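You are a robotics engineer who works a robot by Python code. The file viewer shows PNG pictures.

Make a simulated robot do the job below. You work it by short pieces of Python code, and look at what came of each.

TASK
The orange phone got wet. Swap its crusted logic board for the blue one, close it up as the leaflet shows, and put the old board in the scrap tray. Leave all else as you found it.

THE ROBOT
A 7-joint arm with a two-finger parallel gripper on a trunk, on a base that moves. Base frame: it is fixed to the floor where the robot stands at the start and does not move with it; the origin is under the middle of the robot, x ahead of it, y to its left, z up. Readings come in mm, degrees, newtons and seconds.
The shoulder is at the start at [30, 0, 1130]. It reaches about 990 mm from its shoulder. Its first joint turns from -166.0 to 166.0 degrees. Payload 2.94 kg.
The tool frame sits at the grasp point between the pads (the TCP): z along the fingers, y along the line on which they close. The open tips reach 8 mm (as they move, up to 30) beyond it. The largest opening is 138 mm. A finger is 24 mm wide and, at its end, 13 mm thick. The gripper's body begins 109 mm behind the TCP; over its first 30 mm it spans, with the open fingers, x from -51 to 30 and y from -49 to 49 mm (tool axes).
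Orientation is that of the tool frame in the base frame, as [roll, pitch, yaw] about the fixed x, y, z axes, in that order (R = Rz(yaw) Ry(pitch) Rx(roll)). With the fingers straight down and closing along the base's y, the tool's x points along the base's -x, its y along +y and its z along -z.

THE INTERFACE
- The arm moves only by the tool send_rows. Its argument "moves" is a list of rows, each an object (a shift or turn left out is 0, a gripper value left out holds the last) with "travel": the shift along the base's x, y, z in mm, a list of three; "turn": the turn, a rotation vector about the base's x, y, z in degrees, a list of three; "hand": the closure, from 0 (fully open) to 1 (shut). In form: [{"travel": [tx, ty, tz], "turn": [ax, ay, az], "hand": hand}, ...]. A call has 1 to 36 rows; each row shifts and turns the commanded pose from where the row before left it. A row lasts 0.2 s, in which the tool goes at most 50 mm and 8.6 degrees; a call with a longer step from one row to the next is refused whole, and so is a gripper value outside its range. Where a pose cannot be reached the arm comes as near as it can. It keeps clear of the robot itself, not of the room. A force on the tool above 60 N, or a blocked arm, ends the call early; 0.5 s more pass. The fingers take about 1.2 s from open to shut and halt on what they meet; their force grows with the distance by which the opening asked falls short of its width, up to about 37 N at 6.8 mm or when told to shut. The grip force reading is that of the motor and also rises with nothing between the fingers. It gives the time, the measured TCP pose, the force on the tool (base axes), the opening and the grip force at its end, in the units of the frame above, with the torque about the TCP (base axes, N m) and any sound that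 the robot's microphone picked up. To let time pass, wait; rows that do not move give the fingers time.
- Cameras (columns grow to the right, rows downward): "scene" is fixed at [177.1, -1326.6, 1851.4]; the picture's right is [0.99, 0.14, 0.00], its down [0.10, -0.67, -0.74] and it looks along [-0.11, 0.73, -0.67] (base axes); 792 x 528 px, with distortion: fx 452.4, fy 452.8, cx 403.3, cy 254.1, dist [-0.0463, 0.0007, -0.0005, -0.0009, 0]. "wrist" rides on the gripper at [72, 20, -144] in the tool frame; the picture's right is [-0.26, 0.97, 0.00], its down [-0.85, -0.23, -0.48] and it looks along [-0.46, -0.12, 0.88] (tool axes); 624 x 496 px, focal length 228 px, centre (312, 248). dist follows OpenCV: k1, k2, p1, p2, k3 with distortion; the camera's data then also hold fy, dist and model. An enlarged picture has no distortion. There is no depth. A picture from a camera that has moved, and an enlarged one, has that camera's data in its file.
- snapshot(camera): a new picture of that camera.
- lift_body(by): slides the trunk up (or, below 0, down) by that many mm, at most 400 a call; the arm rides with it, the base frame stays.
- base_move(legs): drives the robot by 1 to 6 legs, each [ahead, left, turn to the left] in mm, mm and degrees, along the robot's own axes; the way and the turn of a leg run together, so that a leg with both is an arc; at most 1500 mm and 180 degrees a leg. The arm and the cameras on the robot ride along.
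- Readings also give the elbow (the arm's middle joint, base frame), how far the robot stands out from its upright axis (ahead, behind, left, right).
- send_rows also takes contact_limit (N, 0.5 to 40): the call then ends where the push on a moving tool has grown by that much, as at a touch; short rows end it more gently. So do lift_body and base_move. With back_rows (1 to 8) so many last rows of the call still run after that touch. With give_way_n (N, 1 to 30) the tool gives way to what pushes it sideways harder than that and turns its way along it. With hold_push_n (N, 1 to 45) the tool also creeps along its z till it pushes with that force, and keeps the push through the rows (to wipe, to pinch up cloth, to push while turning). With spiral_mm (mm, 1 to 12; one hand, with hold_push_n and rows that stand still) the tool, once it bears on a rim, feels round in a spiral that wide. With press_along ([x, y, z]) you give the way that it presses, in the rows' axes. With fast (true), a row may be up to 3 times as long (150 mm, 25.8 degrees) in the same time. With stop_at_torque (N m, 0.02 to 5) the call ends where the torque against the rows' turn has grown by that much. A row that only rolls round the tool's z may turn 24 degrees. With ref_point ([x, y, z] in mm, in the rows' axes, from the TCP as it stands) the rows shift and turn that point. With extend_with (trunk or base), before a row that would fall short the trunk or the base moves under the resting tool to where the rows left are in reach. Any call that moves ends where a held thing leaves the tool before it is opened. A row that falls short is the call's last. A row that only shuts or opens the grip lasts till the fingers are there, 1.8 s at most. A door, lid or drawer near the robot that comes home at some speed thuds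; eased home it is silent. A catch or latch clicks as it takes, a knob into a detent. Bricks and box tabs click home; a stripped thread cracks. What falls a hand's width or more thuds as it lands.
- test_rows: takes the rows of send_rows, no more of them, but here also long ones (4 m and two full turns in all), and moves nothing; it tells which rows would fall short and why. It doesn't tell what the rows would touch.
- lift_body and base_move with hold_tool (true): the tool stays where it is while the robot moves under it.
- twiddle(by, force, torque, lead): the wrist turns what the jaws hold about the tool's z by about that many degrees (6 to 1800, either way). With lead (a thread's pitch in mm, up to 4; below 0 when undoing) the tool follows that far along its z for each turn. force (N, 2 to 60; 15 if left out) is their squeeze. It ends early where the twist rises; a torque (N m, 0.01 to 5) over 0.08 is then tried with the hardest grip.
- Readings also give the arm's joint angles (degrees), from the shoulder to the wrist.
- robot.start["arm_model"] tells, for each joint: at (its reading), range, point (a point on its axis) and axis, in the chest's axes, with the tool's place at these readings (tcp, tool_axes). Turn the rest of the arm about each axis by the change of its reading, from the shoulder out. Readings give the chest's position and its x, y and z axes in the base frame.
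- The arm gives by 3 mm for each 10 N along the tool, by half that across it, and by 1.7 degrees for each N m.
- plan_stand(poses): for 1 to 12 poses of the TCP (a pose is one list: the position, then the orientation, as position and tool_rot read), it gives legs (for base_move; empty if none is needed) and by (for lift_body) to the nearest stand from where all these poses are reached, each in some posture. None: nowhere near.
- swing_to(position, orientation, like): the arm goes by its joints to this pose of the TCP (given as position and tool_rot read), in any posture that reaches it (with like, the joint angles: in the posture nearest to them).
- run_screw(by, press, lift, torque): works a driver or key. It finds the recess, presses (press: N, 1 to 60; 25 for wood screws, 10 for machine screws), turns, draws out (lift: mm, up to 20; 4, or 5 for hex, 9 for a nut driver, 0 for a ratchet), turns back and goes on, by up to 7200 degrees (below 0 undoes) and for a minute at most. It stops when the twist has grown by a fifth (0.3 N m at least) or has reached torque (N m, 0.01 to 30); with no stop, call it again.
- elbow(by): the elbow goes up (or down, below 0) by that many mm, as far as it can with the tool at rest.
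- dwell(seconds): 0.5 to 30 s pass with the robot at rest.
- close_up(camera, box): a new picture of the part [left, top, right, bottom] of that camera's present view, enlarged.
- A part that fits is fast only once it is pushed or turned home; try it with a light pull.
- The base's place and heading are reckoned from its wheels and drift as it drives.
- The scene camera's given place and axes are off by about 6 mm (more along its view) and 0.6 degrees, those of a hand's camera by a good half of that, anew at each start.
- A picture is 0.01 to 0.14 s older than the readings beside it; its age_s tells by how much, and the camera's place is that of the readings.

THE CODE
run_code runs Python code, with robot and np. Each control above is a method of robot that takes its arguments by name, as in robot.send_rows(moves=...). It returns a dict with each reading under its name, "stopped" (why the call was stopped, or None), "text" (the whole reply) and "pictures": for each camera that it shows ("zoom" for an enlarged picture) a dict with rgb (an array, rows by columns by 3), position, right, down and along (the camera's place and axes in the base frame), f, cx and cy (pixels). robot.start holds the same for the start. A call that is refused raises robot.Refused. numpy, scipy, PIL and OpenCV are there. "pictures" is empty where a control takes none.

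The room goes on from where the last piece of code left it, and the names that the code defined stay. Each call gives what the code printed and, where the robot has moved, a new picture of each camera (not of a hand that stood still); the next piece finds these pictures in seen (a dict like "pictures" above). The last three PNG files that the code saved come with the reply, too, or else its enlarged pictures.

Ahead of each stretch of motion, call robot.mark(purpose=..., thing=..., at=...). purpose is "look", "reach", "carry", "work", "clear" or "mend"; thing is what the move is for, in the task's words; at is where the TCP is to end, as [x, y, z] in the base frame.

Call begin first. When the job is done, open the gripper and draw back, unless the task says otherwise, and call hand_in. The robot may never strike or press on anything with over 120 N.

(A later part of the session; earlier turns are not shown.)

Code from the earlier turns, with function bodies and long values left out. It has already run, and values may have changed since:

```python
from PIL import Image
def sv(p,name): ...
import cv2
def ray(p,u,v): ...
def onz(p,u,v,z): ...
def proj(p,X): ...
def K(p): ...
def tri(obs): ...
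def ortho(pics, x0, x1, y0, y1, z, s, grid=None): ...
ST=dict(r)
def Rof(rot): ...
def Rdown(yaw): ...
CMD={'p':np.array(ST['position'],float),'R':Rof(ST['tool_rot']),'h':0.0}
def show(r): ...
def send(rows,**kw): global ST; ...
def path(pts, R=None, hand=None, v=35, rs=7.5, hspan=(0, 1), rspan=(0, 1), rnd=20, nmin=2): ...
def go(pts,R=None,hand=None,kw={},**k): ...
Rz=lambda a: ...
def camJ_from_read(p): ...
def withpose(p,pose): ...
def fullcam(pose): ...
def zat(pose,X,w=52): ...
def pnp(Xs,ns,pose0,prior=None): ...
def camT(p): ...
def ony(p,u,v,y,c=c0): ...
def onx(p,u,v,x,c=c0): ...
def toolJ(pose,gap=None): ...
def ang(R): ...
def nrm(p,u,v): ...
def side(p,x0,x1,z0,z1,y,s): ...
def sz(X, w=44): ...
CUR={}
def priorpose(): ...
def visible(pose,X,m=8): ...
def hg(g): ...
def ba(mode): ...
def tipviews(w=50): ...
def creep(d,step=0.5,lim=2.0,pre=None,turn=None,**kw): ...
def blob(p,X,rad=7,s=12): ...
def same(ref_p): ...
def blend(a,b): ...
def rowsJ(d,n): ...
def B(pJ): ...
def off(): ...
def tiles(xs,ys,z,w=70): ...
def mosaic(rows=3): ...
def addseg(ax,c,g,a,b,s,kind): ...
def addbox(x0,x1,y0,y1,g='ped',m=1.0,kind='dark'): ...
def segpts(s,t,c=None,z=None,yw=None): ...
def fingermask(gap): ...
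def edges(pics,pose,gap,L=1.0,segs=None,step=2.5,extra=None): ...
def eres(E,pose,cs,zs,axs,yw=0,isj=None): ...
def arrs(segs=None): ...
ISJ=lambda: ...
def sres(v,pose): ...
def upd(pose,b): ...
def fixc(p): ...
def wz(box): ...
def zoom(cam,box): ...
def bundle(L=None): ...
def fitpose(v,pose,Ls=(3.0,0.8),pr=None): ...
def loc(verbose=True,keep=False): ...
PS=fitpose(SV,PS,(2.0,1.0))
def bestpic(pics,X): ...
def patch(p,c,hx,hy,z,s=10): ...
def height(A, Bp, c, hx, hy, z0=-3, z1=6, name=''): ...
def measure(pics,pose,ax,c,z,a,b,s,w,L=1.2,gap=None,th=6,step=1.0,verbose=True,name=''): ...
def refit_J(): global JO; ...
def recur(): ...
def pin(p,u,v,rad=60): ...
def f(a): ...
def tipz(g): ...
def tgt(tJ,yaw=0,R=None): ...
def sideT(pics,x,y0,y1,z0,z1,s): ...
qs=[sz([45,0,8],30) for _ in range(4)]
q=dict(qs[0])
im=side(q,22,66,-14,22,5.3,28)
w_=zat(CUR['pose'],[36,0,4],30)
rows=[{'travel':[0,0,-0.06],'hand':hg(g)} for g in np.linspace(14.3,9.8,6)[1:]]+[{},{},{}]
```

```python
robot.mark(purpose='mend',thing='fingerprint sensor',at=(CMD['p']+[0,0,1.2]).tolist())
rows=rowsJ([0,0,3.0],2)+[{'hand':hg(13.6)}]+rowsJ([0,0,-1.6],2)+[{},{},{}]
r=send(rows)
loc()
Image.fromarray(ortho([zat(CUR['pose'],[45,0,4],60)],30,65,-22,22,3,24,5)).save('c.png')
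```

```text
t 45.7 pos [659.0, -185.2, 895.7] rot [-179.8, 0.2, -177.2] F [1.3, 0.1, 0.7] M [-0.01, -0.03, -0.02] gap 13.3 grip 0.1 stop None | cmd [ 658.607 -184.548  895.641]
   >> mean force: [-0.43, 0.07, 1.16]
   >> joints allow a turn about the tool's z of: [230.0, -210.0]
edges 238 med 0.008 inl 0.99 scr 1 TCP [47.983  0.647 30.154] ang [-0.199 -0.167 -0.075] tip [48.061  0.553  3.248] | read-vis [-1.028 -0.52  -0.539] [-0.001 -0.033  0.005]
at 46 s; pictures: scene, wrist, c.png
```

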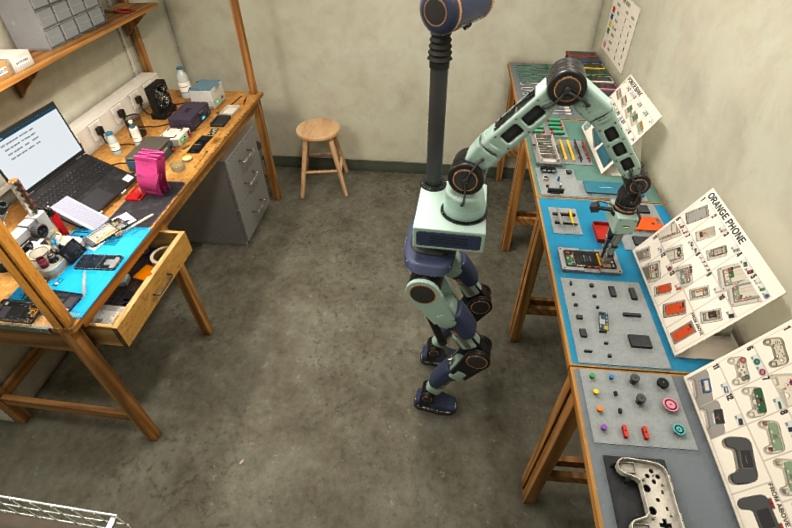

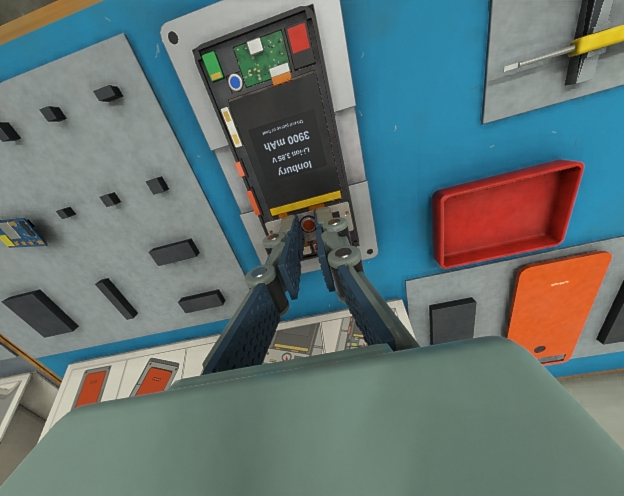

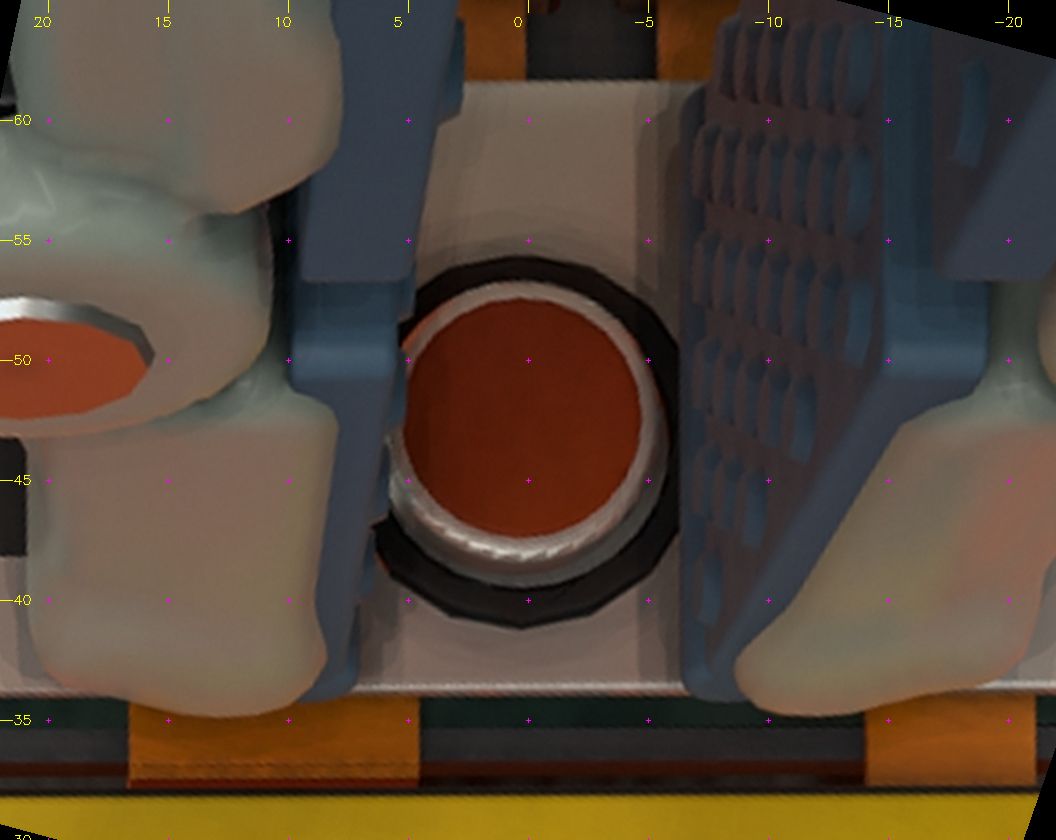

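```python
OFFANG=np.array([0.1,0.12,-0.17])
robot.mark(purpose='reach',thing='shield plate with the fingerprint sensor',at=(CMD['p']+[0,0,-0.4]).tolist())
p_,R_=tgt(CUR['t']+[-0.3,-0.3,1.0])
rows=path([p_],R_,nmin=2)+[{'hand':hg(16.8)}]+rowsJ([0,0,-1.45],2)+[{'hand':hg(13.3)},{},{},{}]
r=send(rows)
loc()
Image.fromarray(ortho([zat(CUR['pose'],[45,0,4],60)],30,65,-22,22,3,24,5)).save('c.png')
```

```text
t 48.3 pos [659.2, -185.7, 895.5] rot [-180.0, 0.0, -177.2] F [0.6, -0.6, 2.2] M [-0.06, -0.01, 0.03] gap 12.8 grip 0.3 stop None | cmd [ 658.323 -184.862  895.191]
   >> mean force: [-0.07, -0.39, 2.48]
   >> joints allow a turn about the tool's z of: [230.0, -210.0]
edges 237 med 0.008 inl 1.00 scr 1 TCP [48.128  0.089 29.92 ] ang [-0.01   0.059 -0.029] tip [48.101  0.084  3.07 ] | read-vis [-0.999 -0.471 -0.505] [ 0.01  -0.059 -0.041]
at 48 s; pictures: scene, wrist, c.png
```

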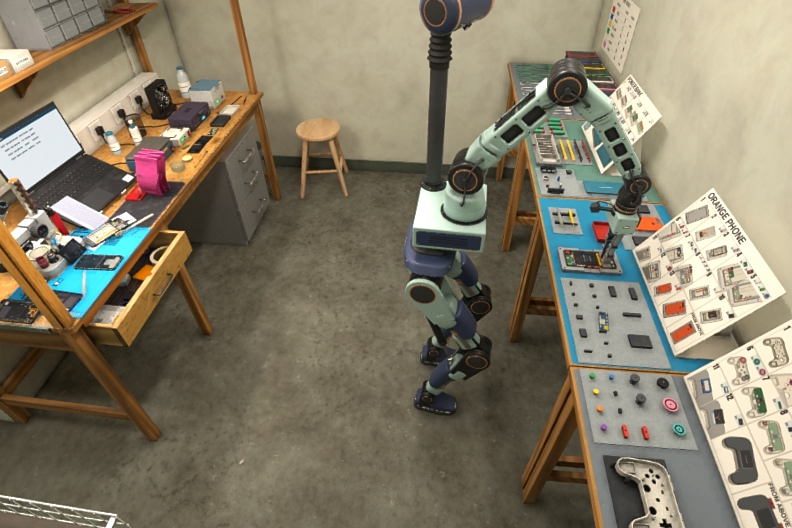

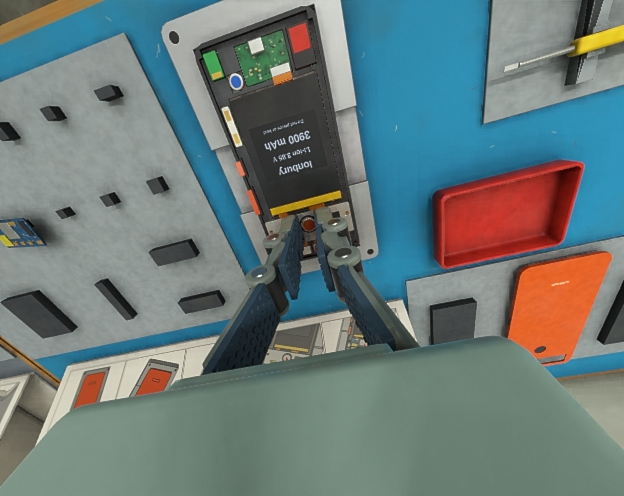

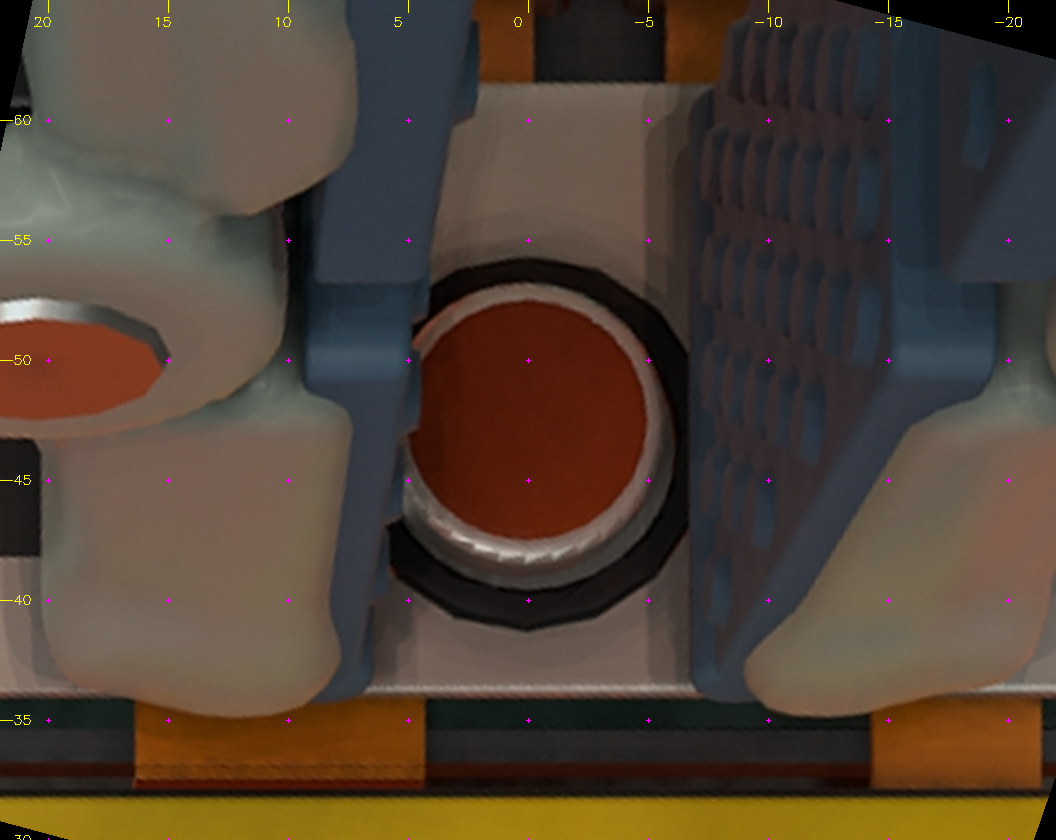

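```python
robot.mark(purpose='reach',thing='fingerprint sensor',at=(CMD['p']+[0,0,0.7]).tolist())
rows=[{'travel':[0,0,0.7]},{'hand':hg(9.7)},{},{},{}]
r=send(rows)
loc()
Image.fromarray(ortho([zat(CUR['pose'],[45,0,4],60)],30,65,-22,22,3,24,5)).save('c.png')
```

```text
t 54.2 pos [658.3, -185.3, 897.6] rot [-180.0, 0.0, -177.2] F [-1.0, 0.8, 3.2] M [0.01, -0.02, 0.02] gap 8.2 grip 0.1 stop None | cmd [ 658.323 -184.862  895.891]
   >> mean force: [0.13, 0.19, 3.22]
   >> joints allow a turn about the tool's z of: [230.0, -210.0]
edges 242 med 0.008 inl 0.99 scr 1 TCP [48.151  0.222 31.174] ang [-0.018  0.024 -0.023] tip [48.14   0.213  4.893] | read-vis [-1.9  -0.16  0.34] [ 0.018 -0.024 -0.047]
at 54 s; pictures: scene, wrist, c.png
```

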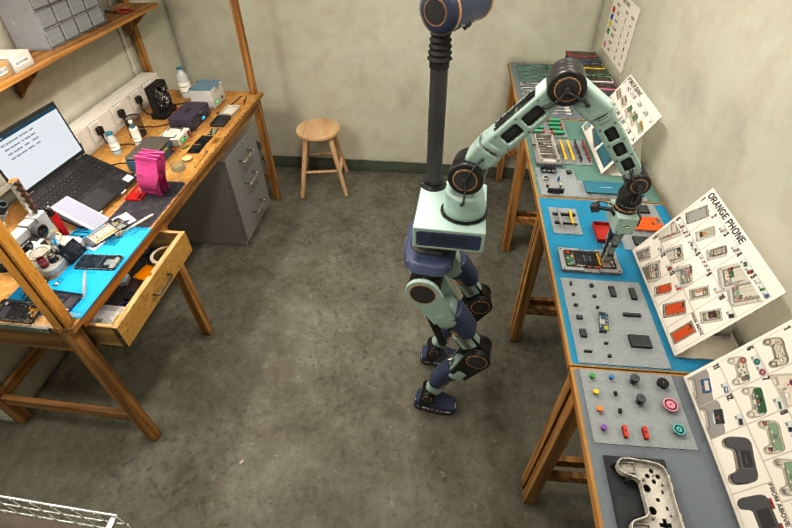

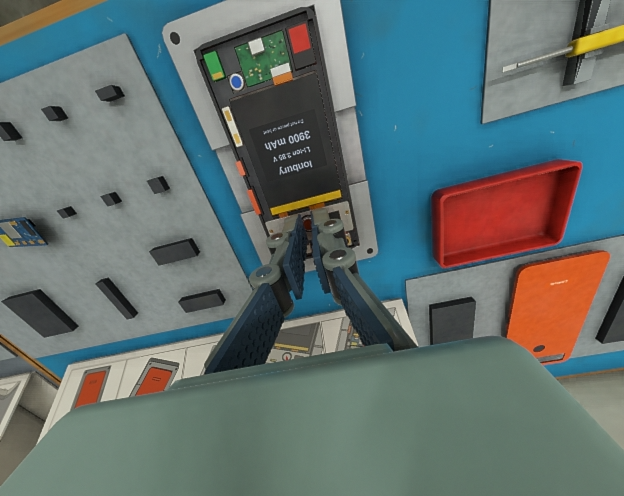

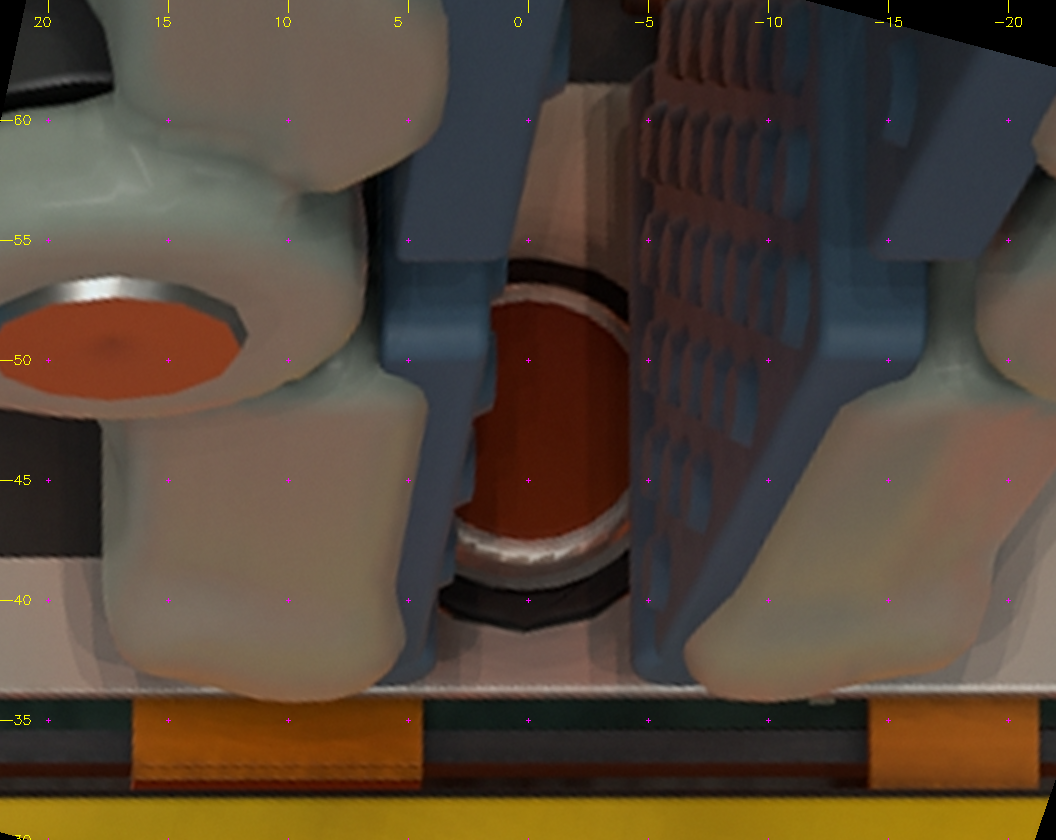

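```python
robot.mark(purpose='mend',thing='fingerprint sensor',at=(CMD['p']+[0,0,2.2]).tolist())
r=send(rowsJ([0,0,2.2],2)+[{},{},{}])
loc()
Image.fromarray(ortho([zat(CUR['pose'],[45,0,4],60)],30,65,-22,22,3,24,5)).save('c.png')
```

```text
t 55.3 pos [659.1, -185.9, 898.3] rot [-180.0, 0.0, -177.2] F [0.5, -0.1, 0.2] M [-0.03, 0.01, -0.02] gap 8.2 grip 0.0 stop None | cmd [ 658.323 -184.862  898.091]
   >> mean force: [-0.12, 0.31, 0.3]
   >> joints allow a turn about the tool's z of: [230.0, -210.0]
edges 244 med 0.007 inl 1.00 scr 1 TCP [48.095  0.309 32.327] ang [-0.012  0.068 -0.025] tip [48.063  0.304  6.046] | read-vis [-1.076 -0.886 -0.113] [ 0.012 -0.068 -0.045]
at 55 s; pictures: scene, wrist, c.png
```

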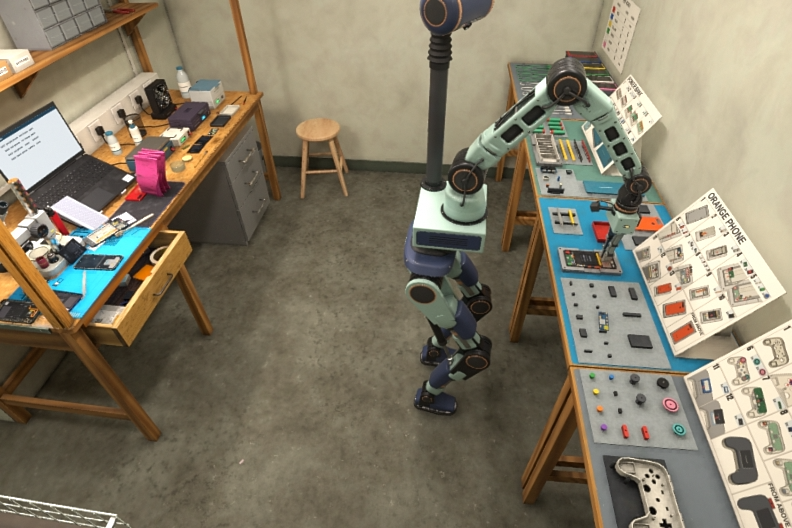

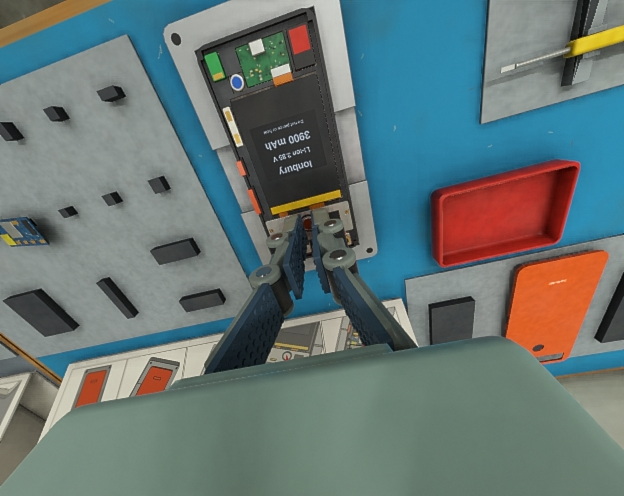

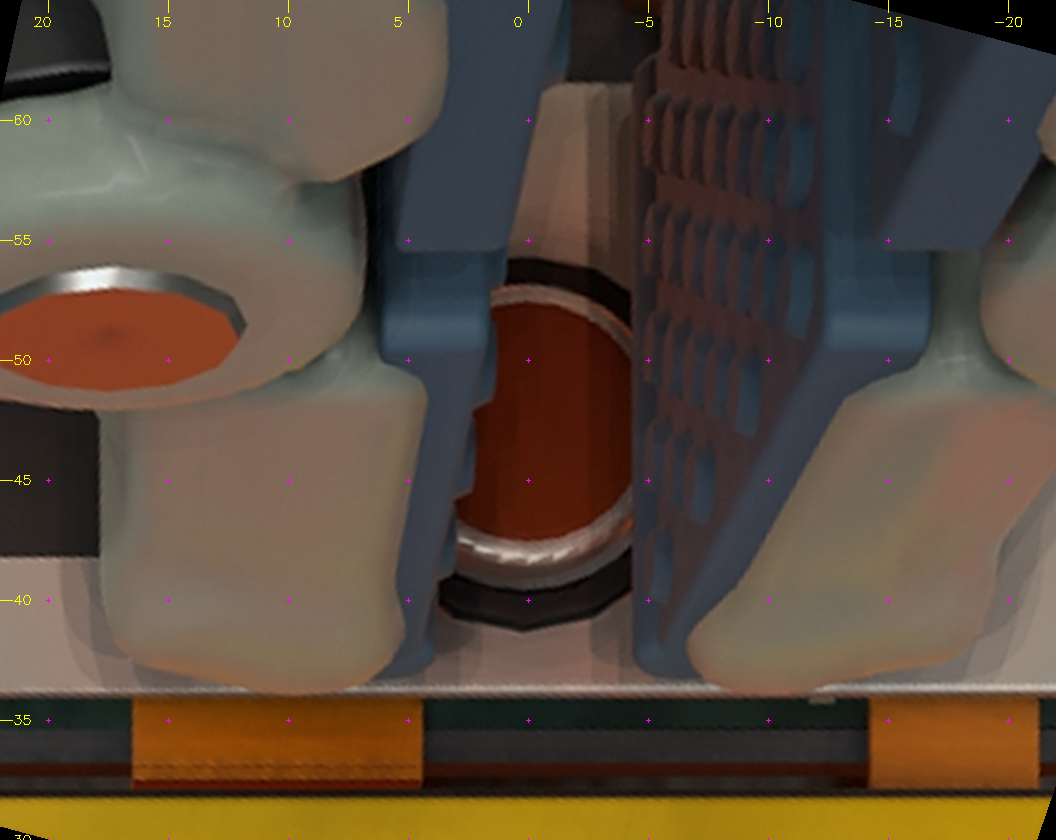

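```python
robot.mark(purpose='reach',thing='fingerprint sensor',at=(CMD['p']+[0,0,-2.4]).tolist())
r=send([{'hand':hg(14.4)}]+rowsJ([0,0,-2.45],2)+[{'hand':hg(11.2)},{},{},{}])
loc()
Image.fromarray(ortho([zat(CUR['pose'],[45,0,4],60)],30,65,-22,22,3,24,5)).save('c.png')
```

```text
t 61.9 pos [658.1, -184.7, 895.8] rot [-180.0, 0.0, -177.2] F [-0.3, 0.8, 2.3] M [-0.01, 0.01, 0.02] gap 10.8 grip 0.1 stop None | cmd [ 658.323 -184.862  895.641]
   >> mean force: [0.61, 0.17, 1.84]
   >> joints allow a turn about the tool's z of: [230.0, -210.0]
edges 238 med 0.008 inl 1.00 scr 1 TCP [47.187  0.276 30.222] ang [ 0.001  0.03  -0.028] tip [47.173  0.276  3.608] | read-vis [-1.106  0.396 -0.507] [-0.001 -0.03  -0.042]
at 62 s; pictures: scene, wrist, c.png
```

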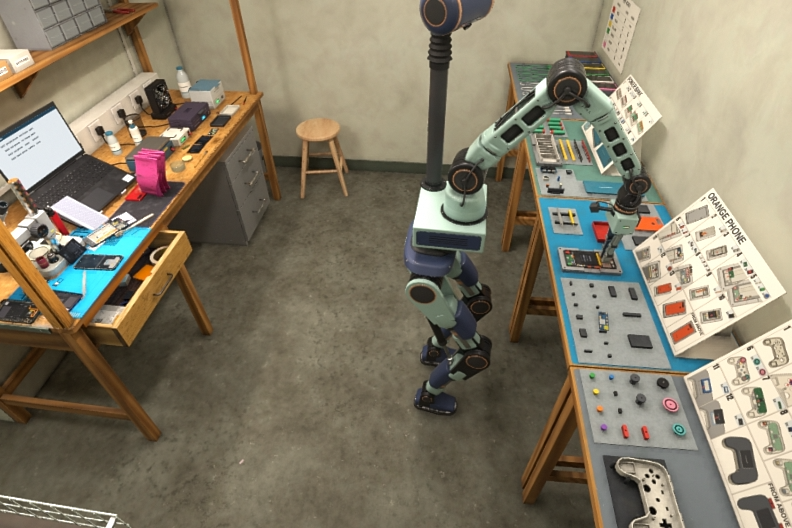

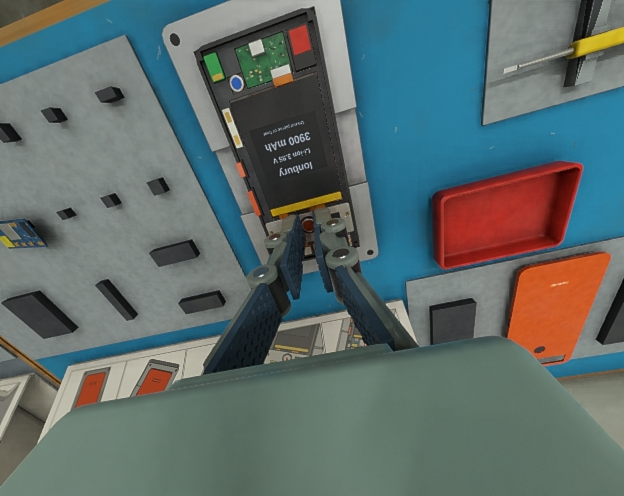

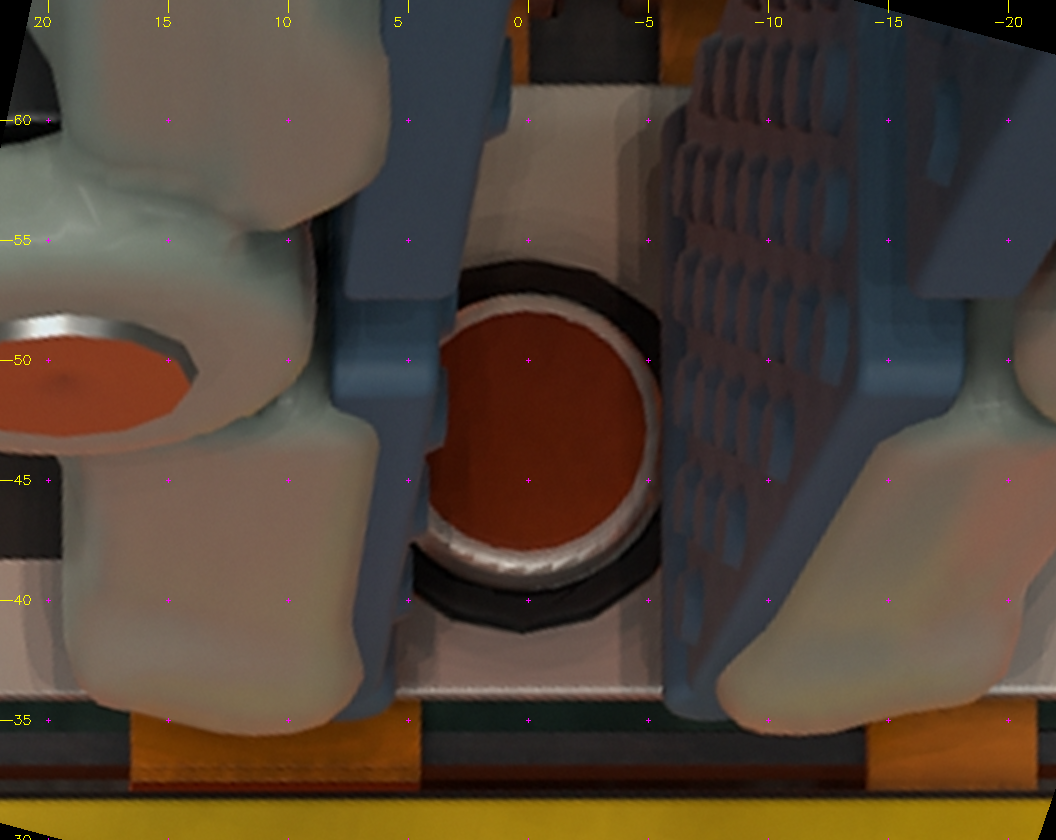

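```python
robot.mark(purpose='carry',thing='fingerprint sensor',at=(CMD['p']+[0,0,3]).tolist())
r=send(rowsJ([0,0,3.0],4)+[{},{},{}])
loc()
Image.fromarray(ortho([zat(CUR['pose'],[45,0,4],60)],30,65,-22,22,3,24,5)).save('c.png')
```

```text
t 63.4 pos [659.2, -185.4, 899.3] rot [-180.0, 0.0, -177.2] F [-0.3, -0.5, 0.1] M [0.0, 0.0, -0.03] gap 10.8 grip 0.1 stop None | cmd [ 658.323 -184.862  898.641]
   >> mean force: [-0.1, -0.14, 0.32]
   >> joints allow a turn about the tool's z of: [230.0, -210.0]
edges 241 med 0.008 inl 1.00 scr 1 TCP [47.317  0.393 32.367] ang [-0.003  0.055 -0.03 ] tip [47.292  0.392  5.753] | read-vis [-0.173 -0.476  0.848] [ 0.003 -0.055 -0.04 ]
at 63 s; pictures: scene, wrist, c.png
```

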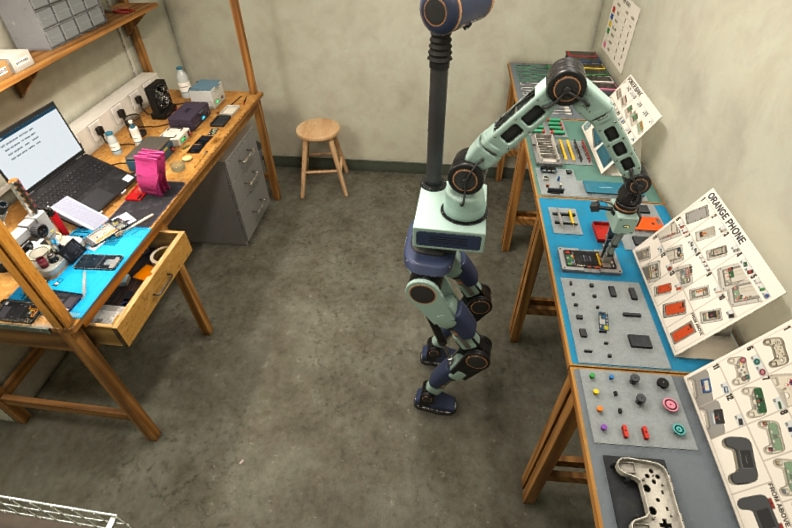

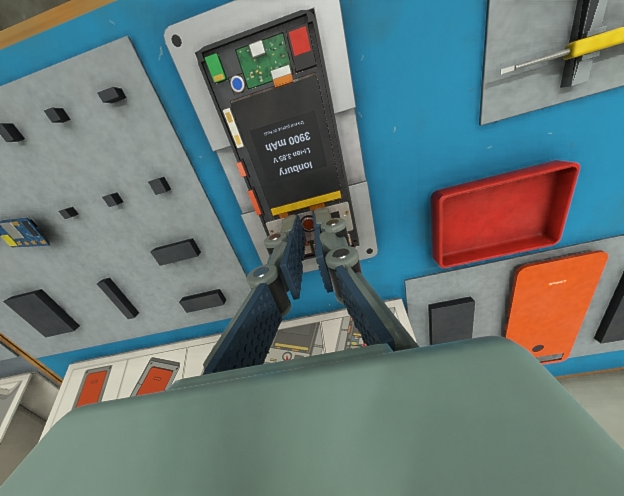

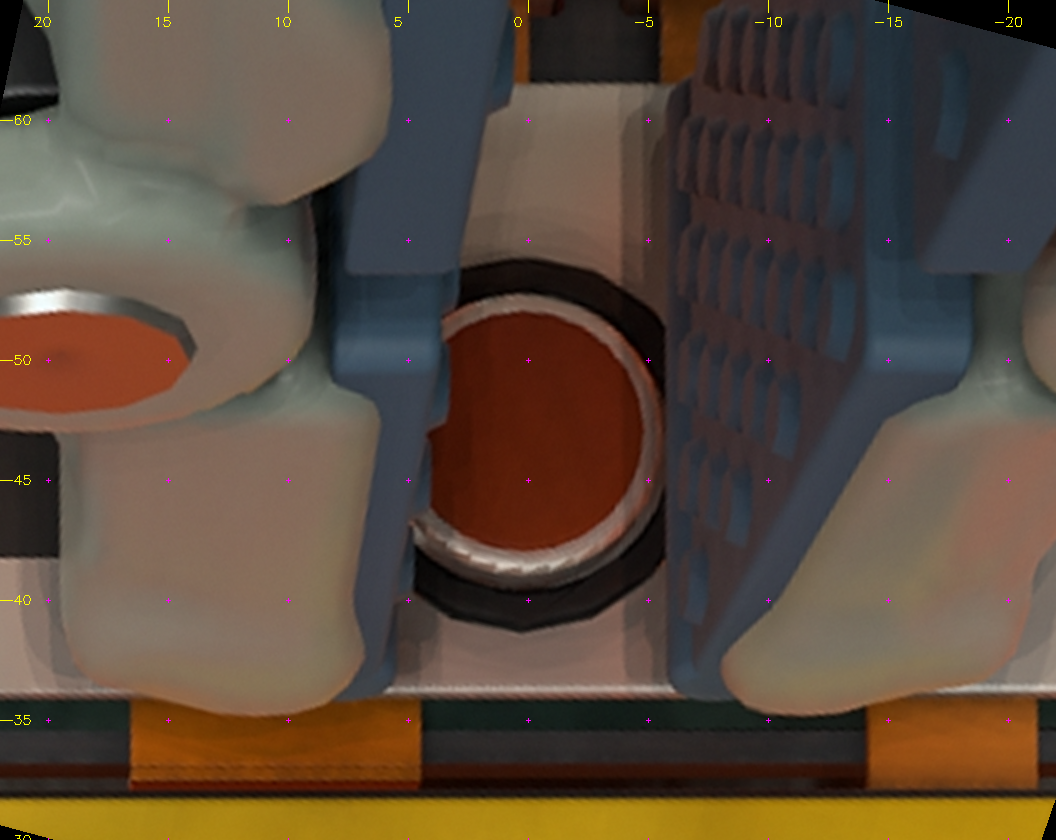

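```python
qa=sz([-45,195,0],40);qb=sz([-45,250,0],40)
sv(qa,'a.png')
wa=zat(CUR['pose'],[-40,175,0],90);sv(wa,'b.png')
Image.fromarray(np.vstack([ortho([qa,qb],-90,10,130,300,0,7,10),ortho(CUR['pics'],-90,10,130,300,0,7,10)])).save('c.png')
print(CUR['pose'][0])
```

```text
[-22.027  21.789 179.825]
at 63 s; pictures: a.png, b.png, c.png
```

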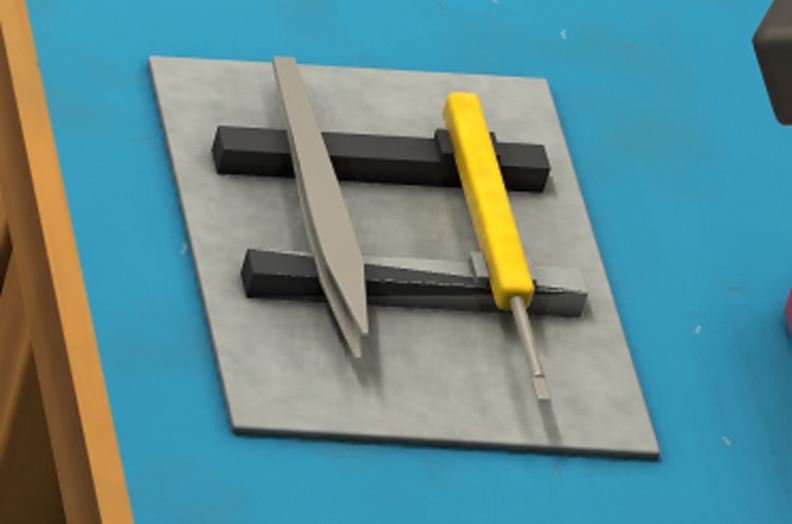

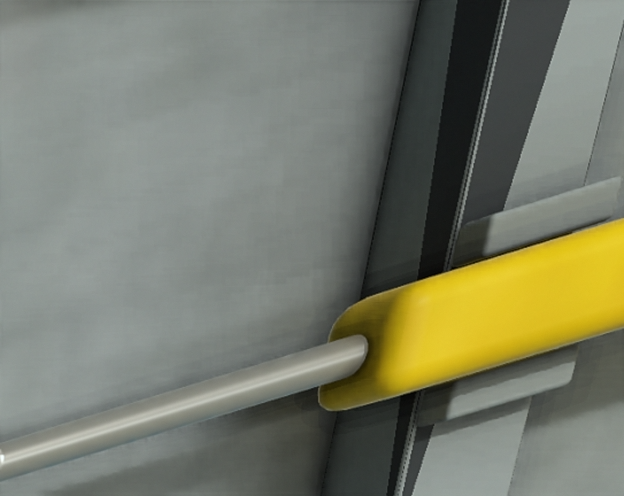

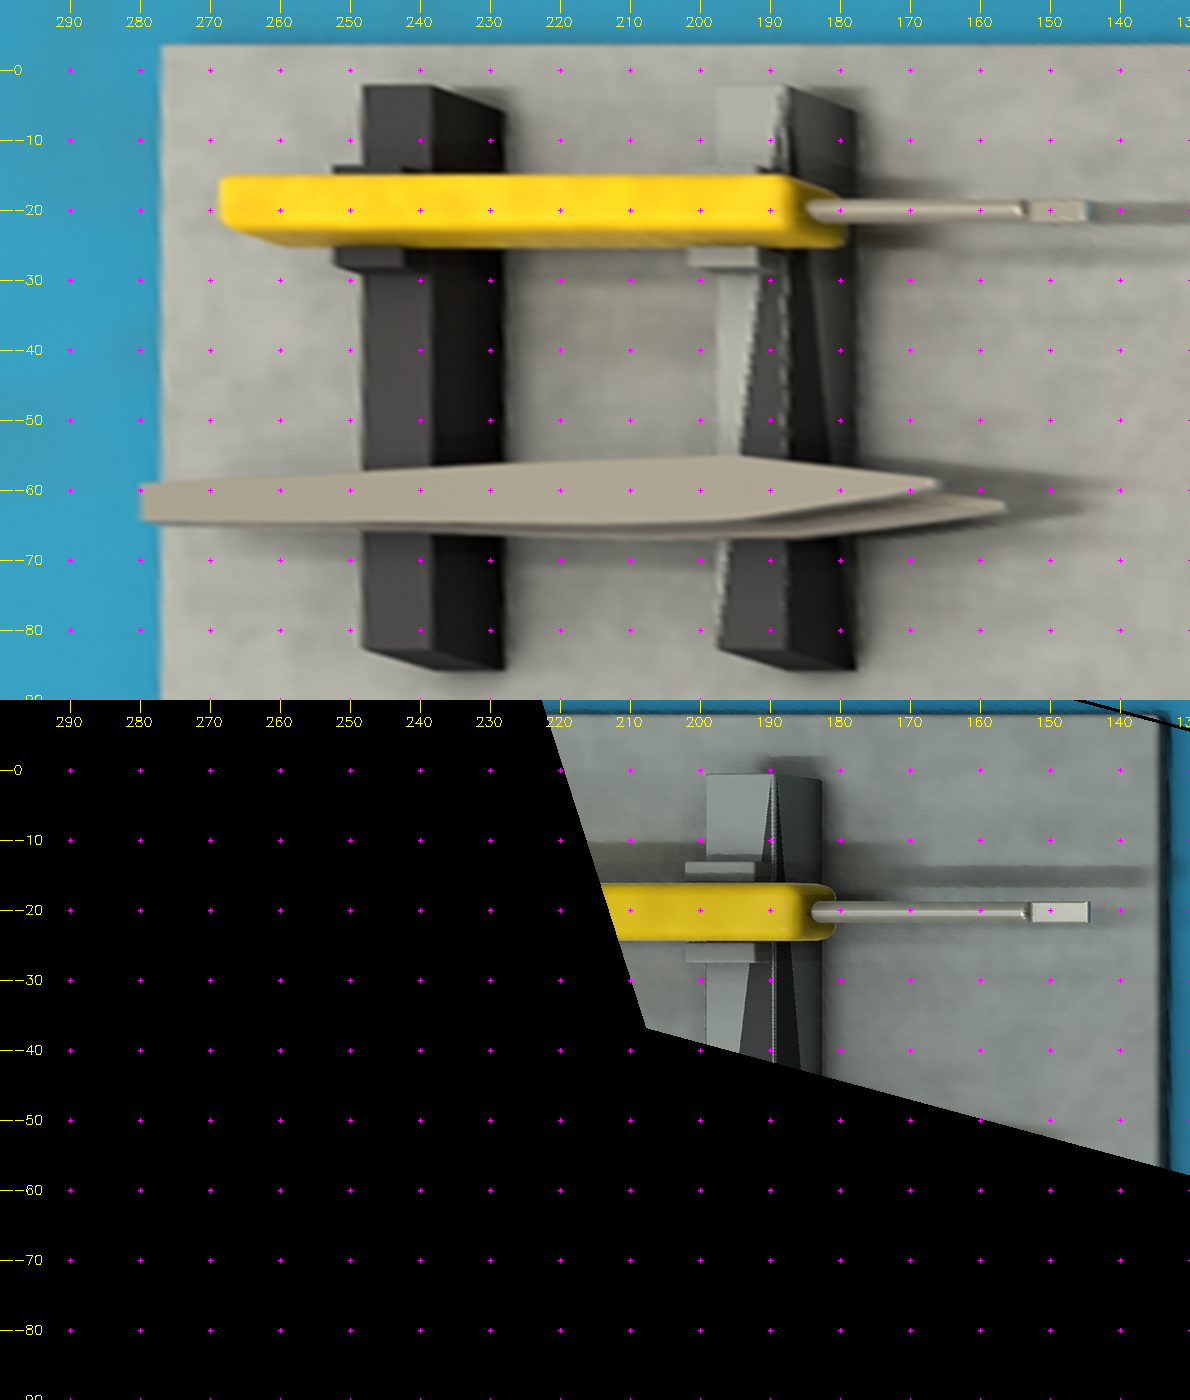

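```python
robot.mark(purpose='reach',thing='fingerprint sensor',at=(CMD['p']+[0,0,-2.4]).tolist())
r=send([{'hand':hg(15.0)}]+rowsJ([0,-0.1,-2.5],2)+[{'hand':hg(10.75)},{},{},{}])
loc()
Image.fromarray(ortho([zat(CUR['pose'],[45,0,4],60)],30,65,-22,22,3,24,5)).save('c.png')
```

```text
t 65.4 pos [658.5, -184.6, 896.7] rot [-180.0, 0.0, -177.2] F [-0.5, 0.3, -1.0] M [-0.03, -0.01, 0.0] gap 10.8 grip 0.5 stop None | cmd [ 658.328 -184.962  896.141]
   >> mean force: [-0.08, 0.04, 0.02]
   >> joints allow a turn about the tool's z of: [230.0, -210.0]
edges 238 med 0.008 inl 1.00 scr 1 TCP [47.403  0.439 30.403] ang [-0.     0.043 -0.024] tip [47.383  0.439  3.789] | read-vis [-0.918  0.312  0.212] [ 0.    -0.043 -0.046]
at 65 s; pictures: scene, wrist, c.png
```

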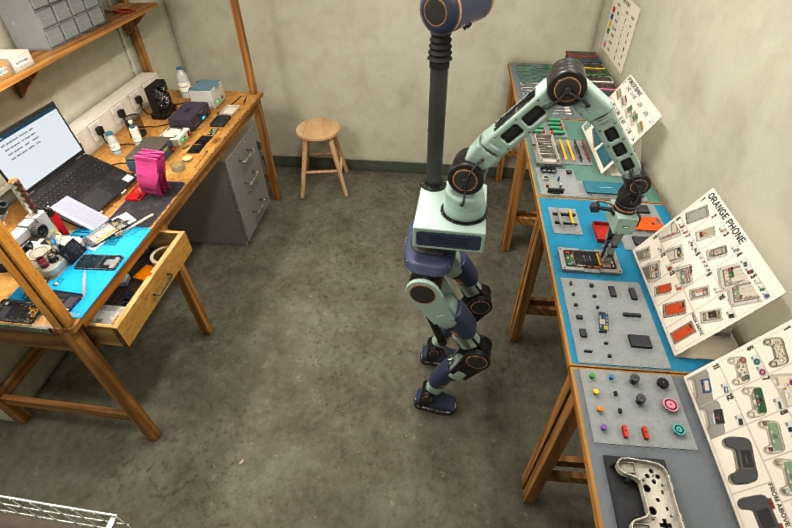

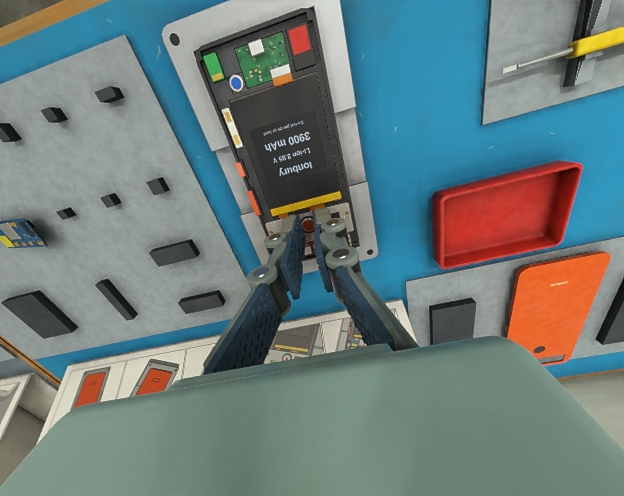

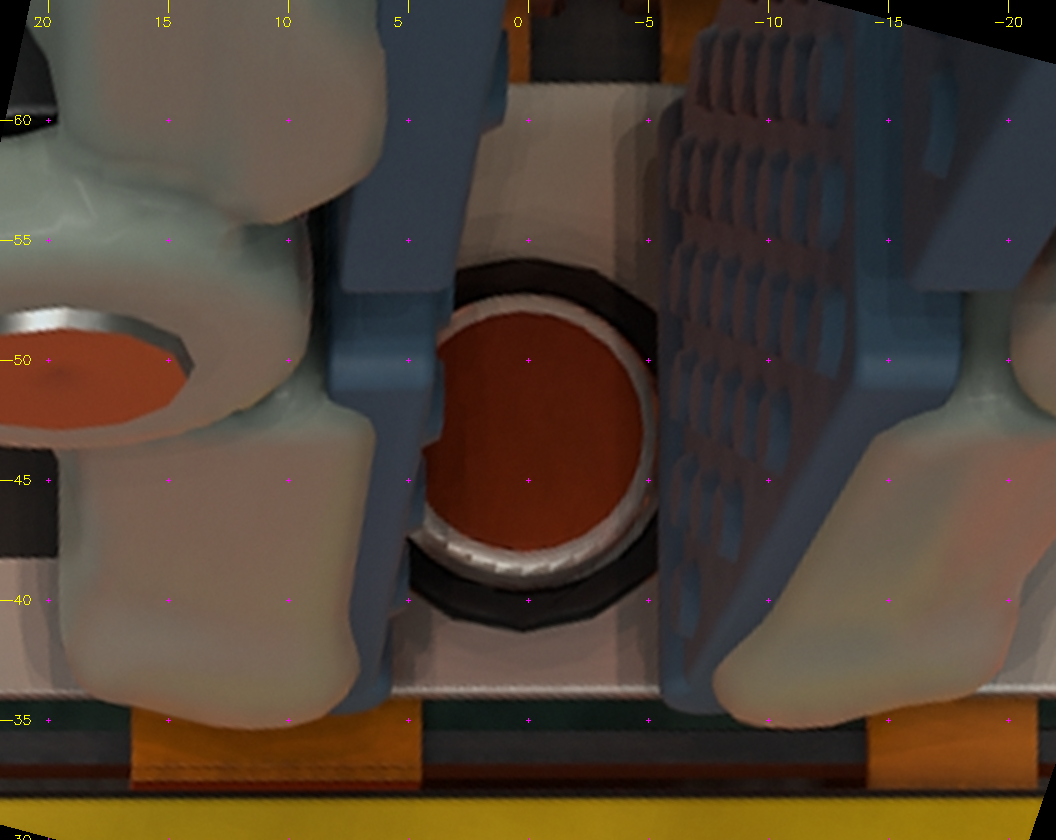

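```python
robot.mark(purpose='carry',thing='fingerprint sensor',at=(CMD['p']+[0,0,3]).tolist())
r=send(rowsJ([0,0,3.0],3)+[{},{}])
loc()
Image.fromarray(ortho([zat(CUR['pose'],[45,0,4],60)],30,65,-22,22,3,24,5)).save('c.png')
```

```text
t 66.5 pos [659.5, -184.4, 897.5] rot [-180.0, 0.0, -177.2] F [-0.3, 0.2, -0.2] M [-0.03, -0.03, -0.01] gap 10.8 grip 0.0 stop None | cmd [ 658.328 -184.962  899.141]
   >> mean force: [-0.14, -0.24, 0.19]
   >> joints allow a turn about the tool's z of: [230.0, -210.0]
edges 244 med 0.008 inl 1.00 scr 1 TCP [47.229 -0.249 33.249] ang [ 0.006  0.029 -0.019] tip [47.216 -0.246  6.635] | read-vis [ 0.265  1.15  -1.834] [-0.006 -0.029 -0.051]
at 67 s; pictures: scene, wrist, c.png
```

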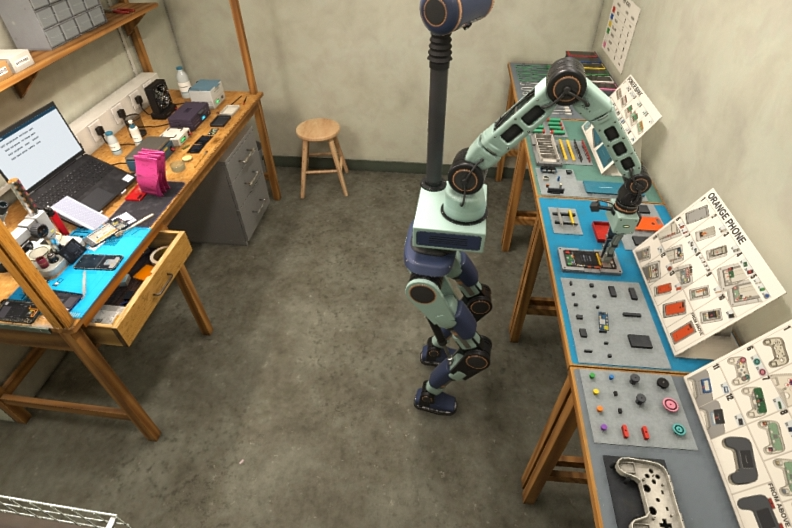

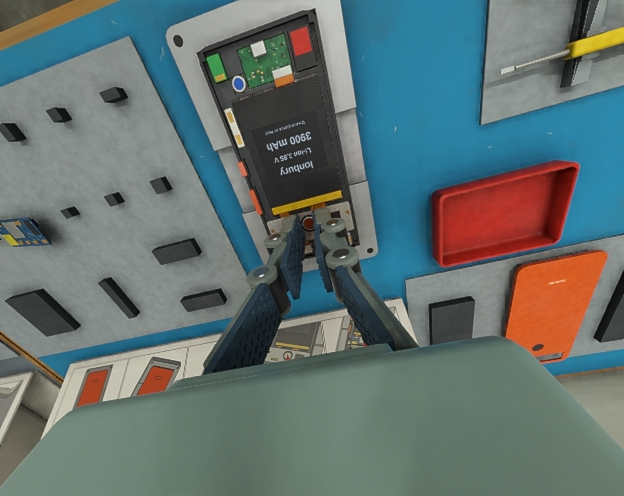

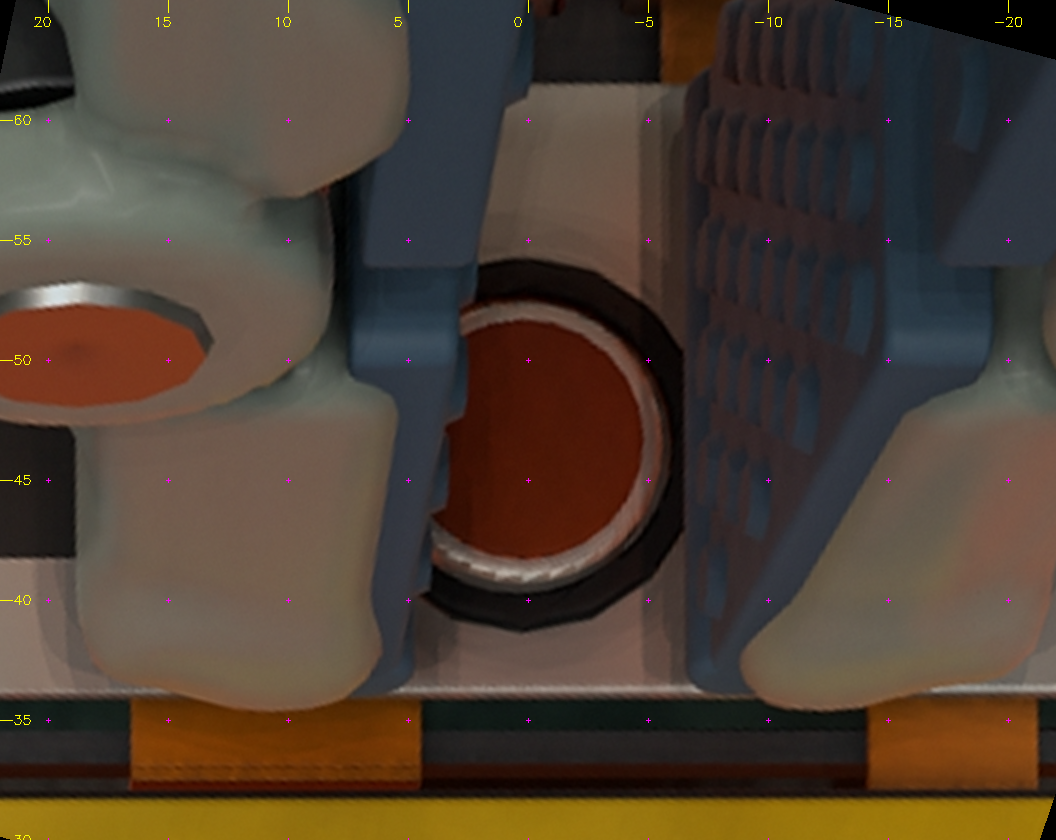

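```python
def qloc(verbose=True):
    pics=[wz([u,v,u+208,v+165]) for v in (0,165) for u in (0,208,416)]
    v=dict(pics=pics,gap=ST['finger_gap'],Xs=[],ns=[]);pose=fitpose(v,priorpose(),(3.0,1.6,0.8))
    t,R,tip=toolJ(pose);CUR.update(pose=pose,t=t,R=R,tip=tip,v=v,pics=[withpose(p,pose) for p in pics])
    if verbose: print('TCP',t,'ang',ang(R),'tip',tip,len(v['res']),'chest',ST['chest position'],ST['joint angles'],ST['trunk travel left (down, up)'])
qloc()
for i in range(3):
    ST=dict(robot.dwell(seconds=0.7));print(ST['time_s'],ST['position']);qloc()
for i in range(3):
    send([{}]);qloc()
```

```text
TCP [47.246 -0.253 33.3  ] ang [ 0.013  0.04  -0.026] tip [47.227 -0.247  6.686] 213 chest [170.2, -151.1, 1129.6] [8.6, 30.9, 5.0, 110.2, -4.0, 39.1, -3.9] [-350.0, 104.0]
67.2 [659.5, -184.4, 897.5]
TCP [47.216 -0.205 33.266] ang [ 0.008  0.052 -0.03 ] tip [47.192 -0.201  6.652] 213 chest [170.2, -151.1, 1129.6] [8.6, 30.9, 5.0, 110.2, -4.0, 39.1, -3.9] [-350.0, 104.0]
67.9 [659.5, -184.3, 897.5]
TCP [47.205 -0.2   33.257] ang [ 0.007  0.055 -0.028] tip [47.179 -0.197  6.643] 213 chest [170.2, -151.1, 1129.6] [8.6, 30.9, 5.0, 110.2, -4.0, 39.1, -3.9] [-350.0, 104.0]
68.6 [659.5, -184.3, 897.5]
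TCP [47.205 -0.199 33.253] ang [ 0.007  0.055 -0.029] tip [47.179 -0.196  6.639] 213 chest [170.2, -151.1, 1129.6] [8.6, 30.9, 5.0, 110.2, -4.0, 39.1, -3.9] [-350.0, 104.0]
t 68.9 pos [659.5, -184.4, 897.5] rot [-180.0, 0.0, -177.2] F [0.0, 0.3, 0.8] M [0.0, 0.0, -0.03] gap 10.8 grip 0.0 stop None | cmd [ 658.328 -184.962  899.141]
   >> mean force: [0.27, -0.25, 0.18]
   >> joints allow a turn about the tool's z of: [230.0, -210.0]
TCP [47.2   -0.203 33.253] ang [ 0.008  0.056 -0.03 ] tip [47.174 -0.199  6.639] 213 chest [170.2, -151.1, 1129.6] [8.6, 30.9, 5.0, 110.2, -4.0, 39.1, -3.9] [-350.0, 104.0]
t 69.2 pos [659.5, -184.3, 897.5] rot [-180.0, 0.0, -177.2] F [0.8, -0.6, -0.4] M [-0.02, -0.01, -0.01] gap 10.8 grip 0.1 stop None | cmd [ 658.328 -184.962  899.141]
   >> mean force: [0.23, 0.18, 0.19]
   >> joints allow a turn about the tool's z of: [230.0, -210.0]
TCP [47.21  -0.2   33.256] ang [ 0.007  0.056 -0.029] tip [47.184 -0.196  6.642] 212 chest [170.2, -151.1, 1129.6] [8.6, 30.9, 5.0, 110.2, -4.0, 39.1, -3.9] [-350.0, 104.0]
t 69.5 pos [659.5, -184.4, 897.5] rot [-180.0, 0.0, -177.2] F [0.0, 0.9, -0.2] M [-0.02, 0.0, -0.02] gap 10.8 grip 0.0 stop None | cmd [ 658.328 -184.962  899.141]
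   >> mean force: [-0.07, -0.31, -0.51]
   >> joints allow a turn about the tool's z of: [230.0, -210.0]
TCP [47.195 -0.205 33.25 ] ang [ 0.009  0.056 -0.03 ] tip [47.169 -0.201  6.636] 213 chest [170.2, -151.1, 1129.6] [8.6, 30.9, 5.0, 110.2, -4.0, 39.1, -3.9] [-350.0, 104.0]
at 70 s; pictures: scene, wrist, 510_zoom.png, 511_zoom.png, 512_zoom.png
```

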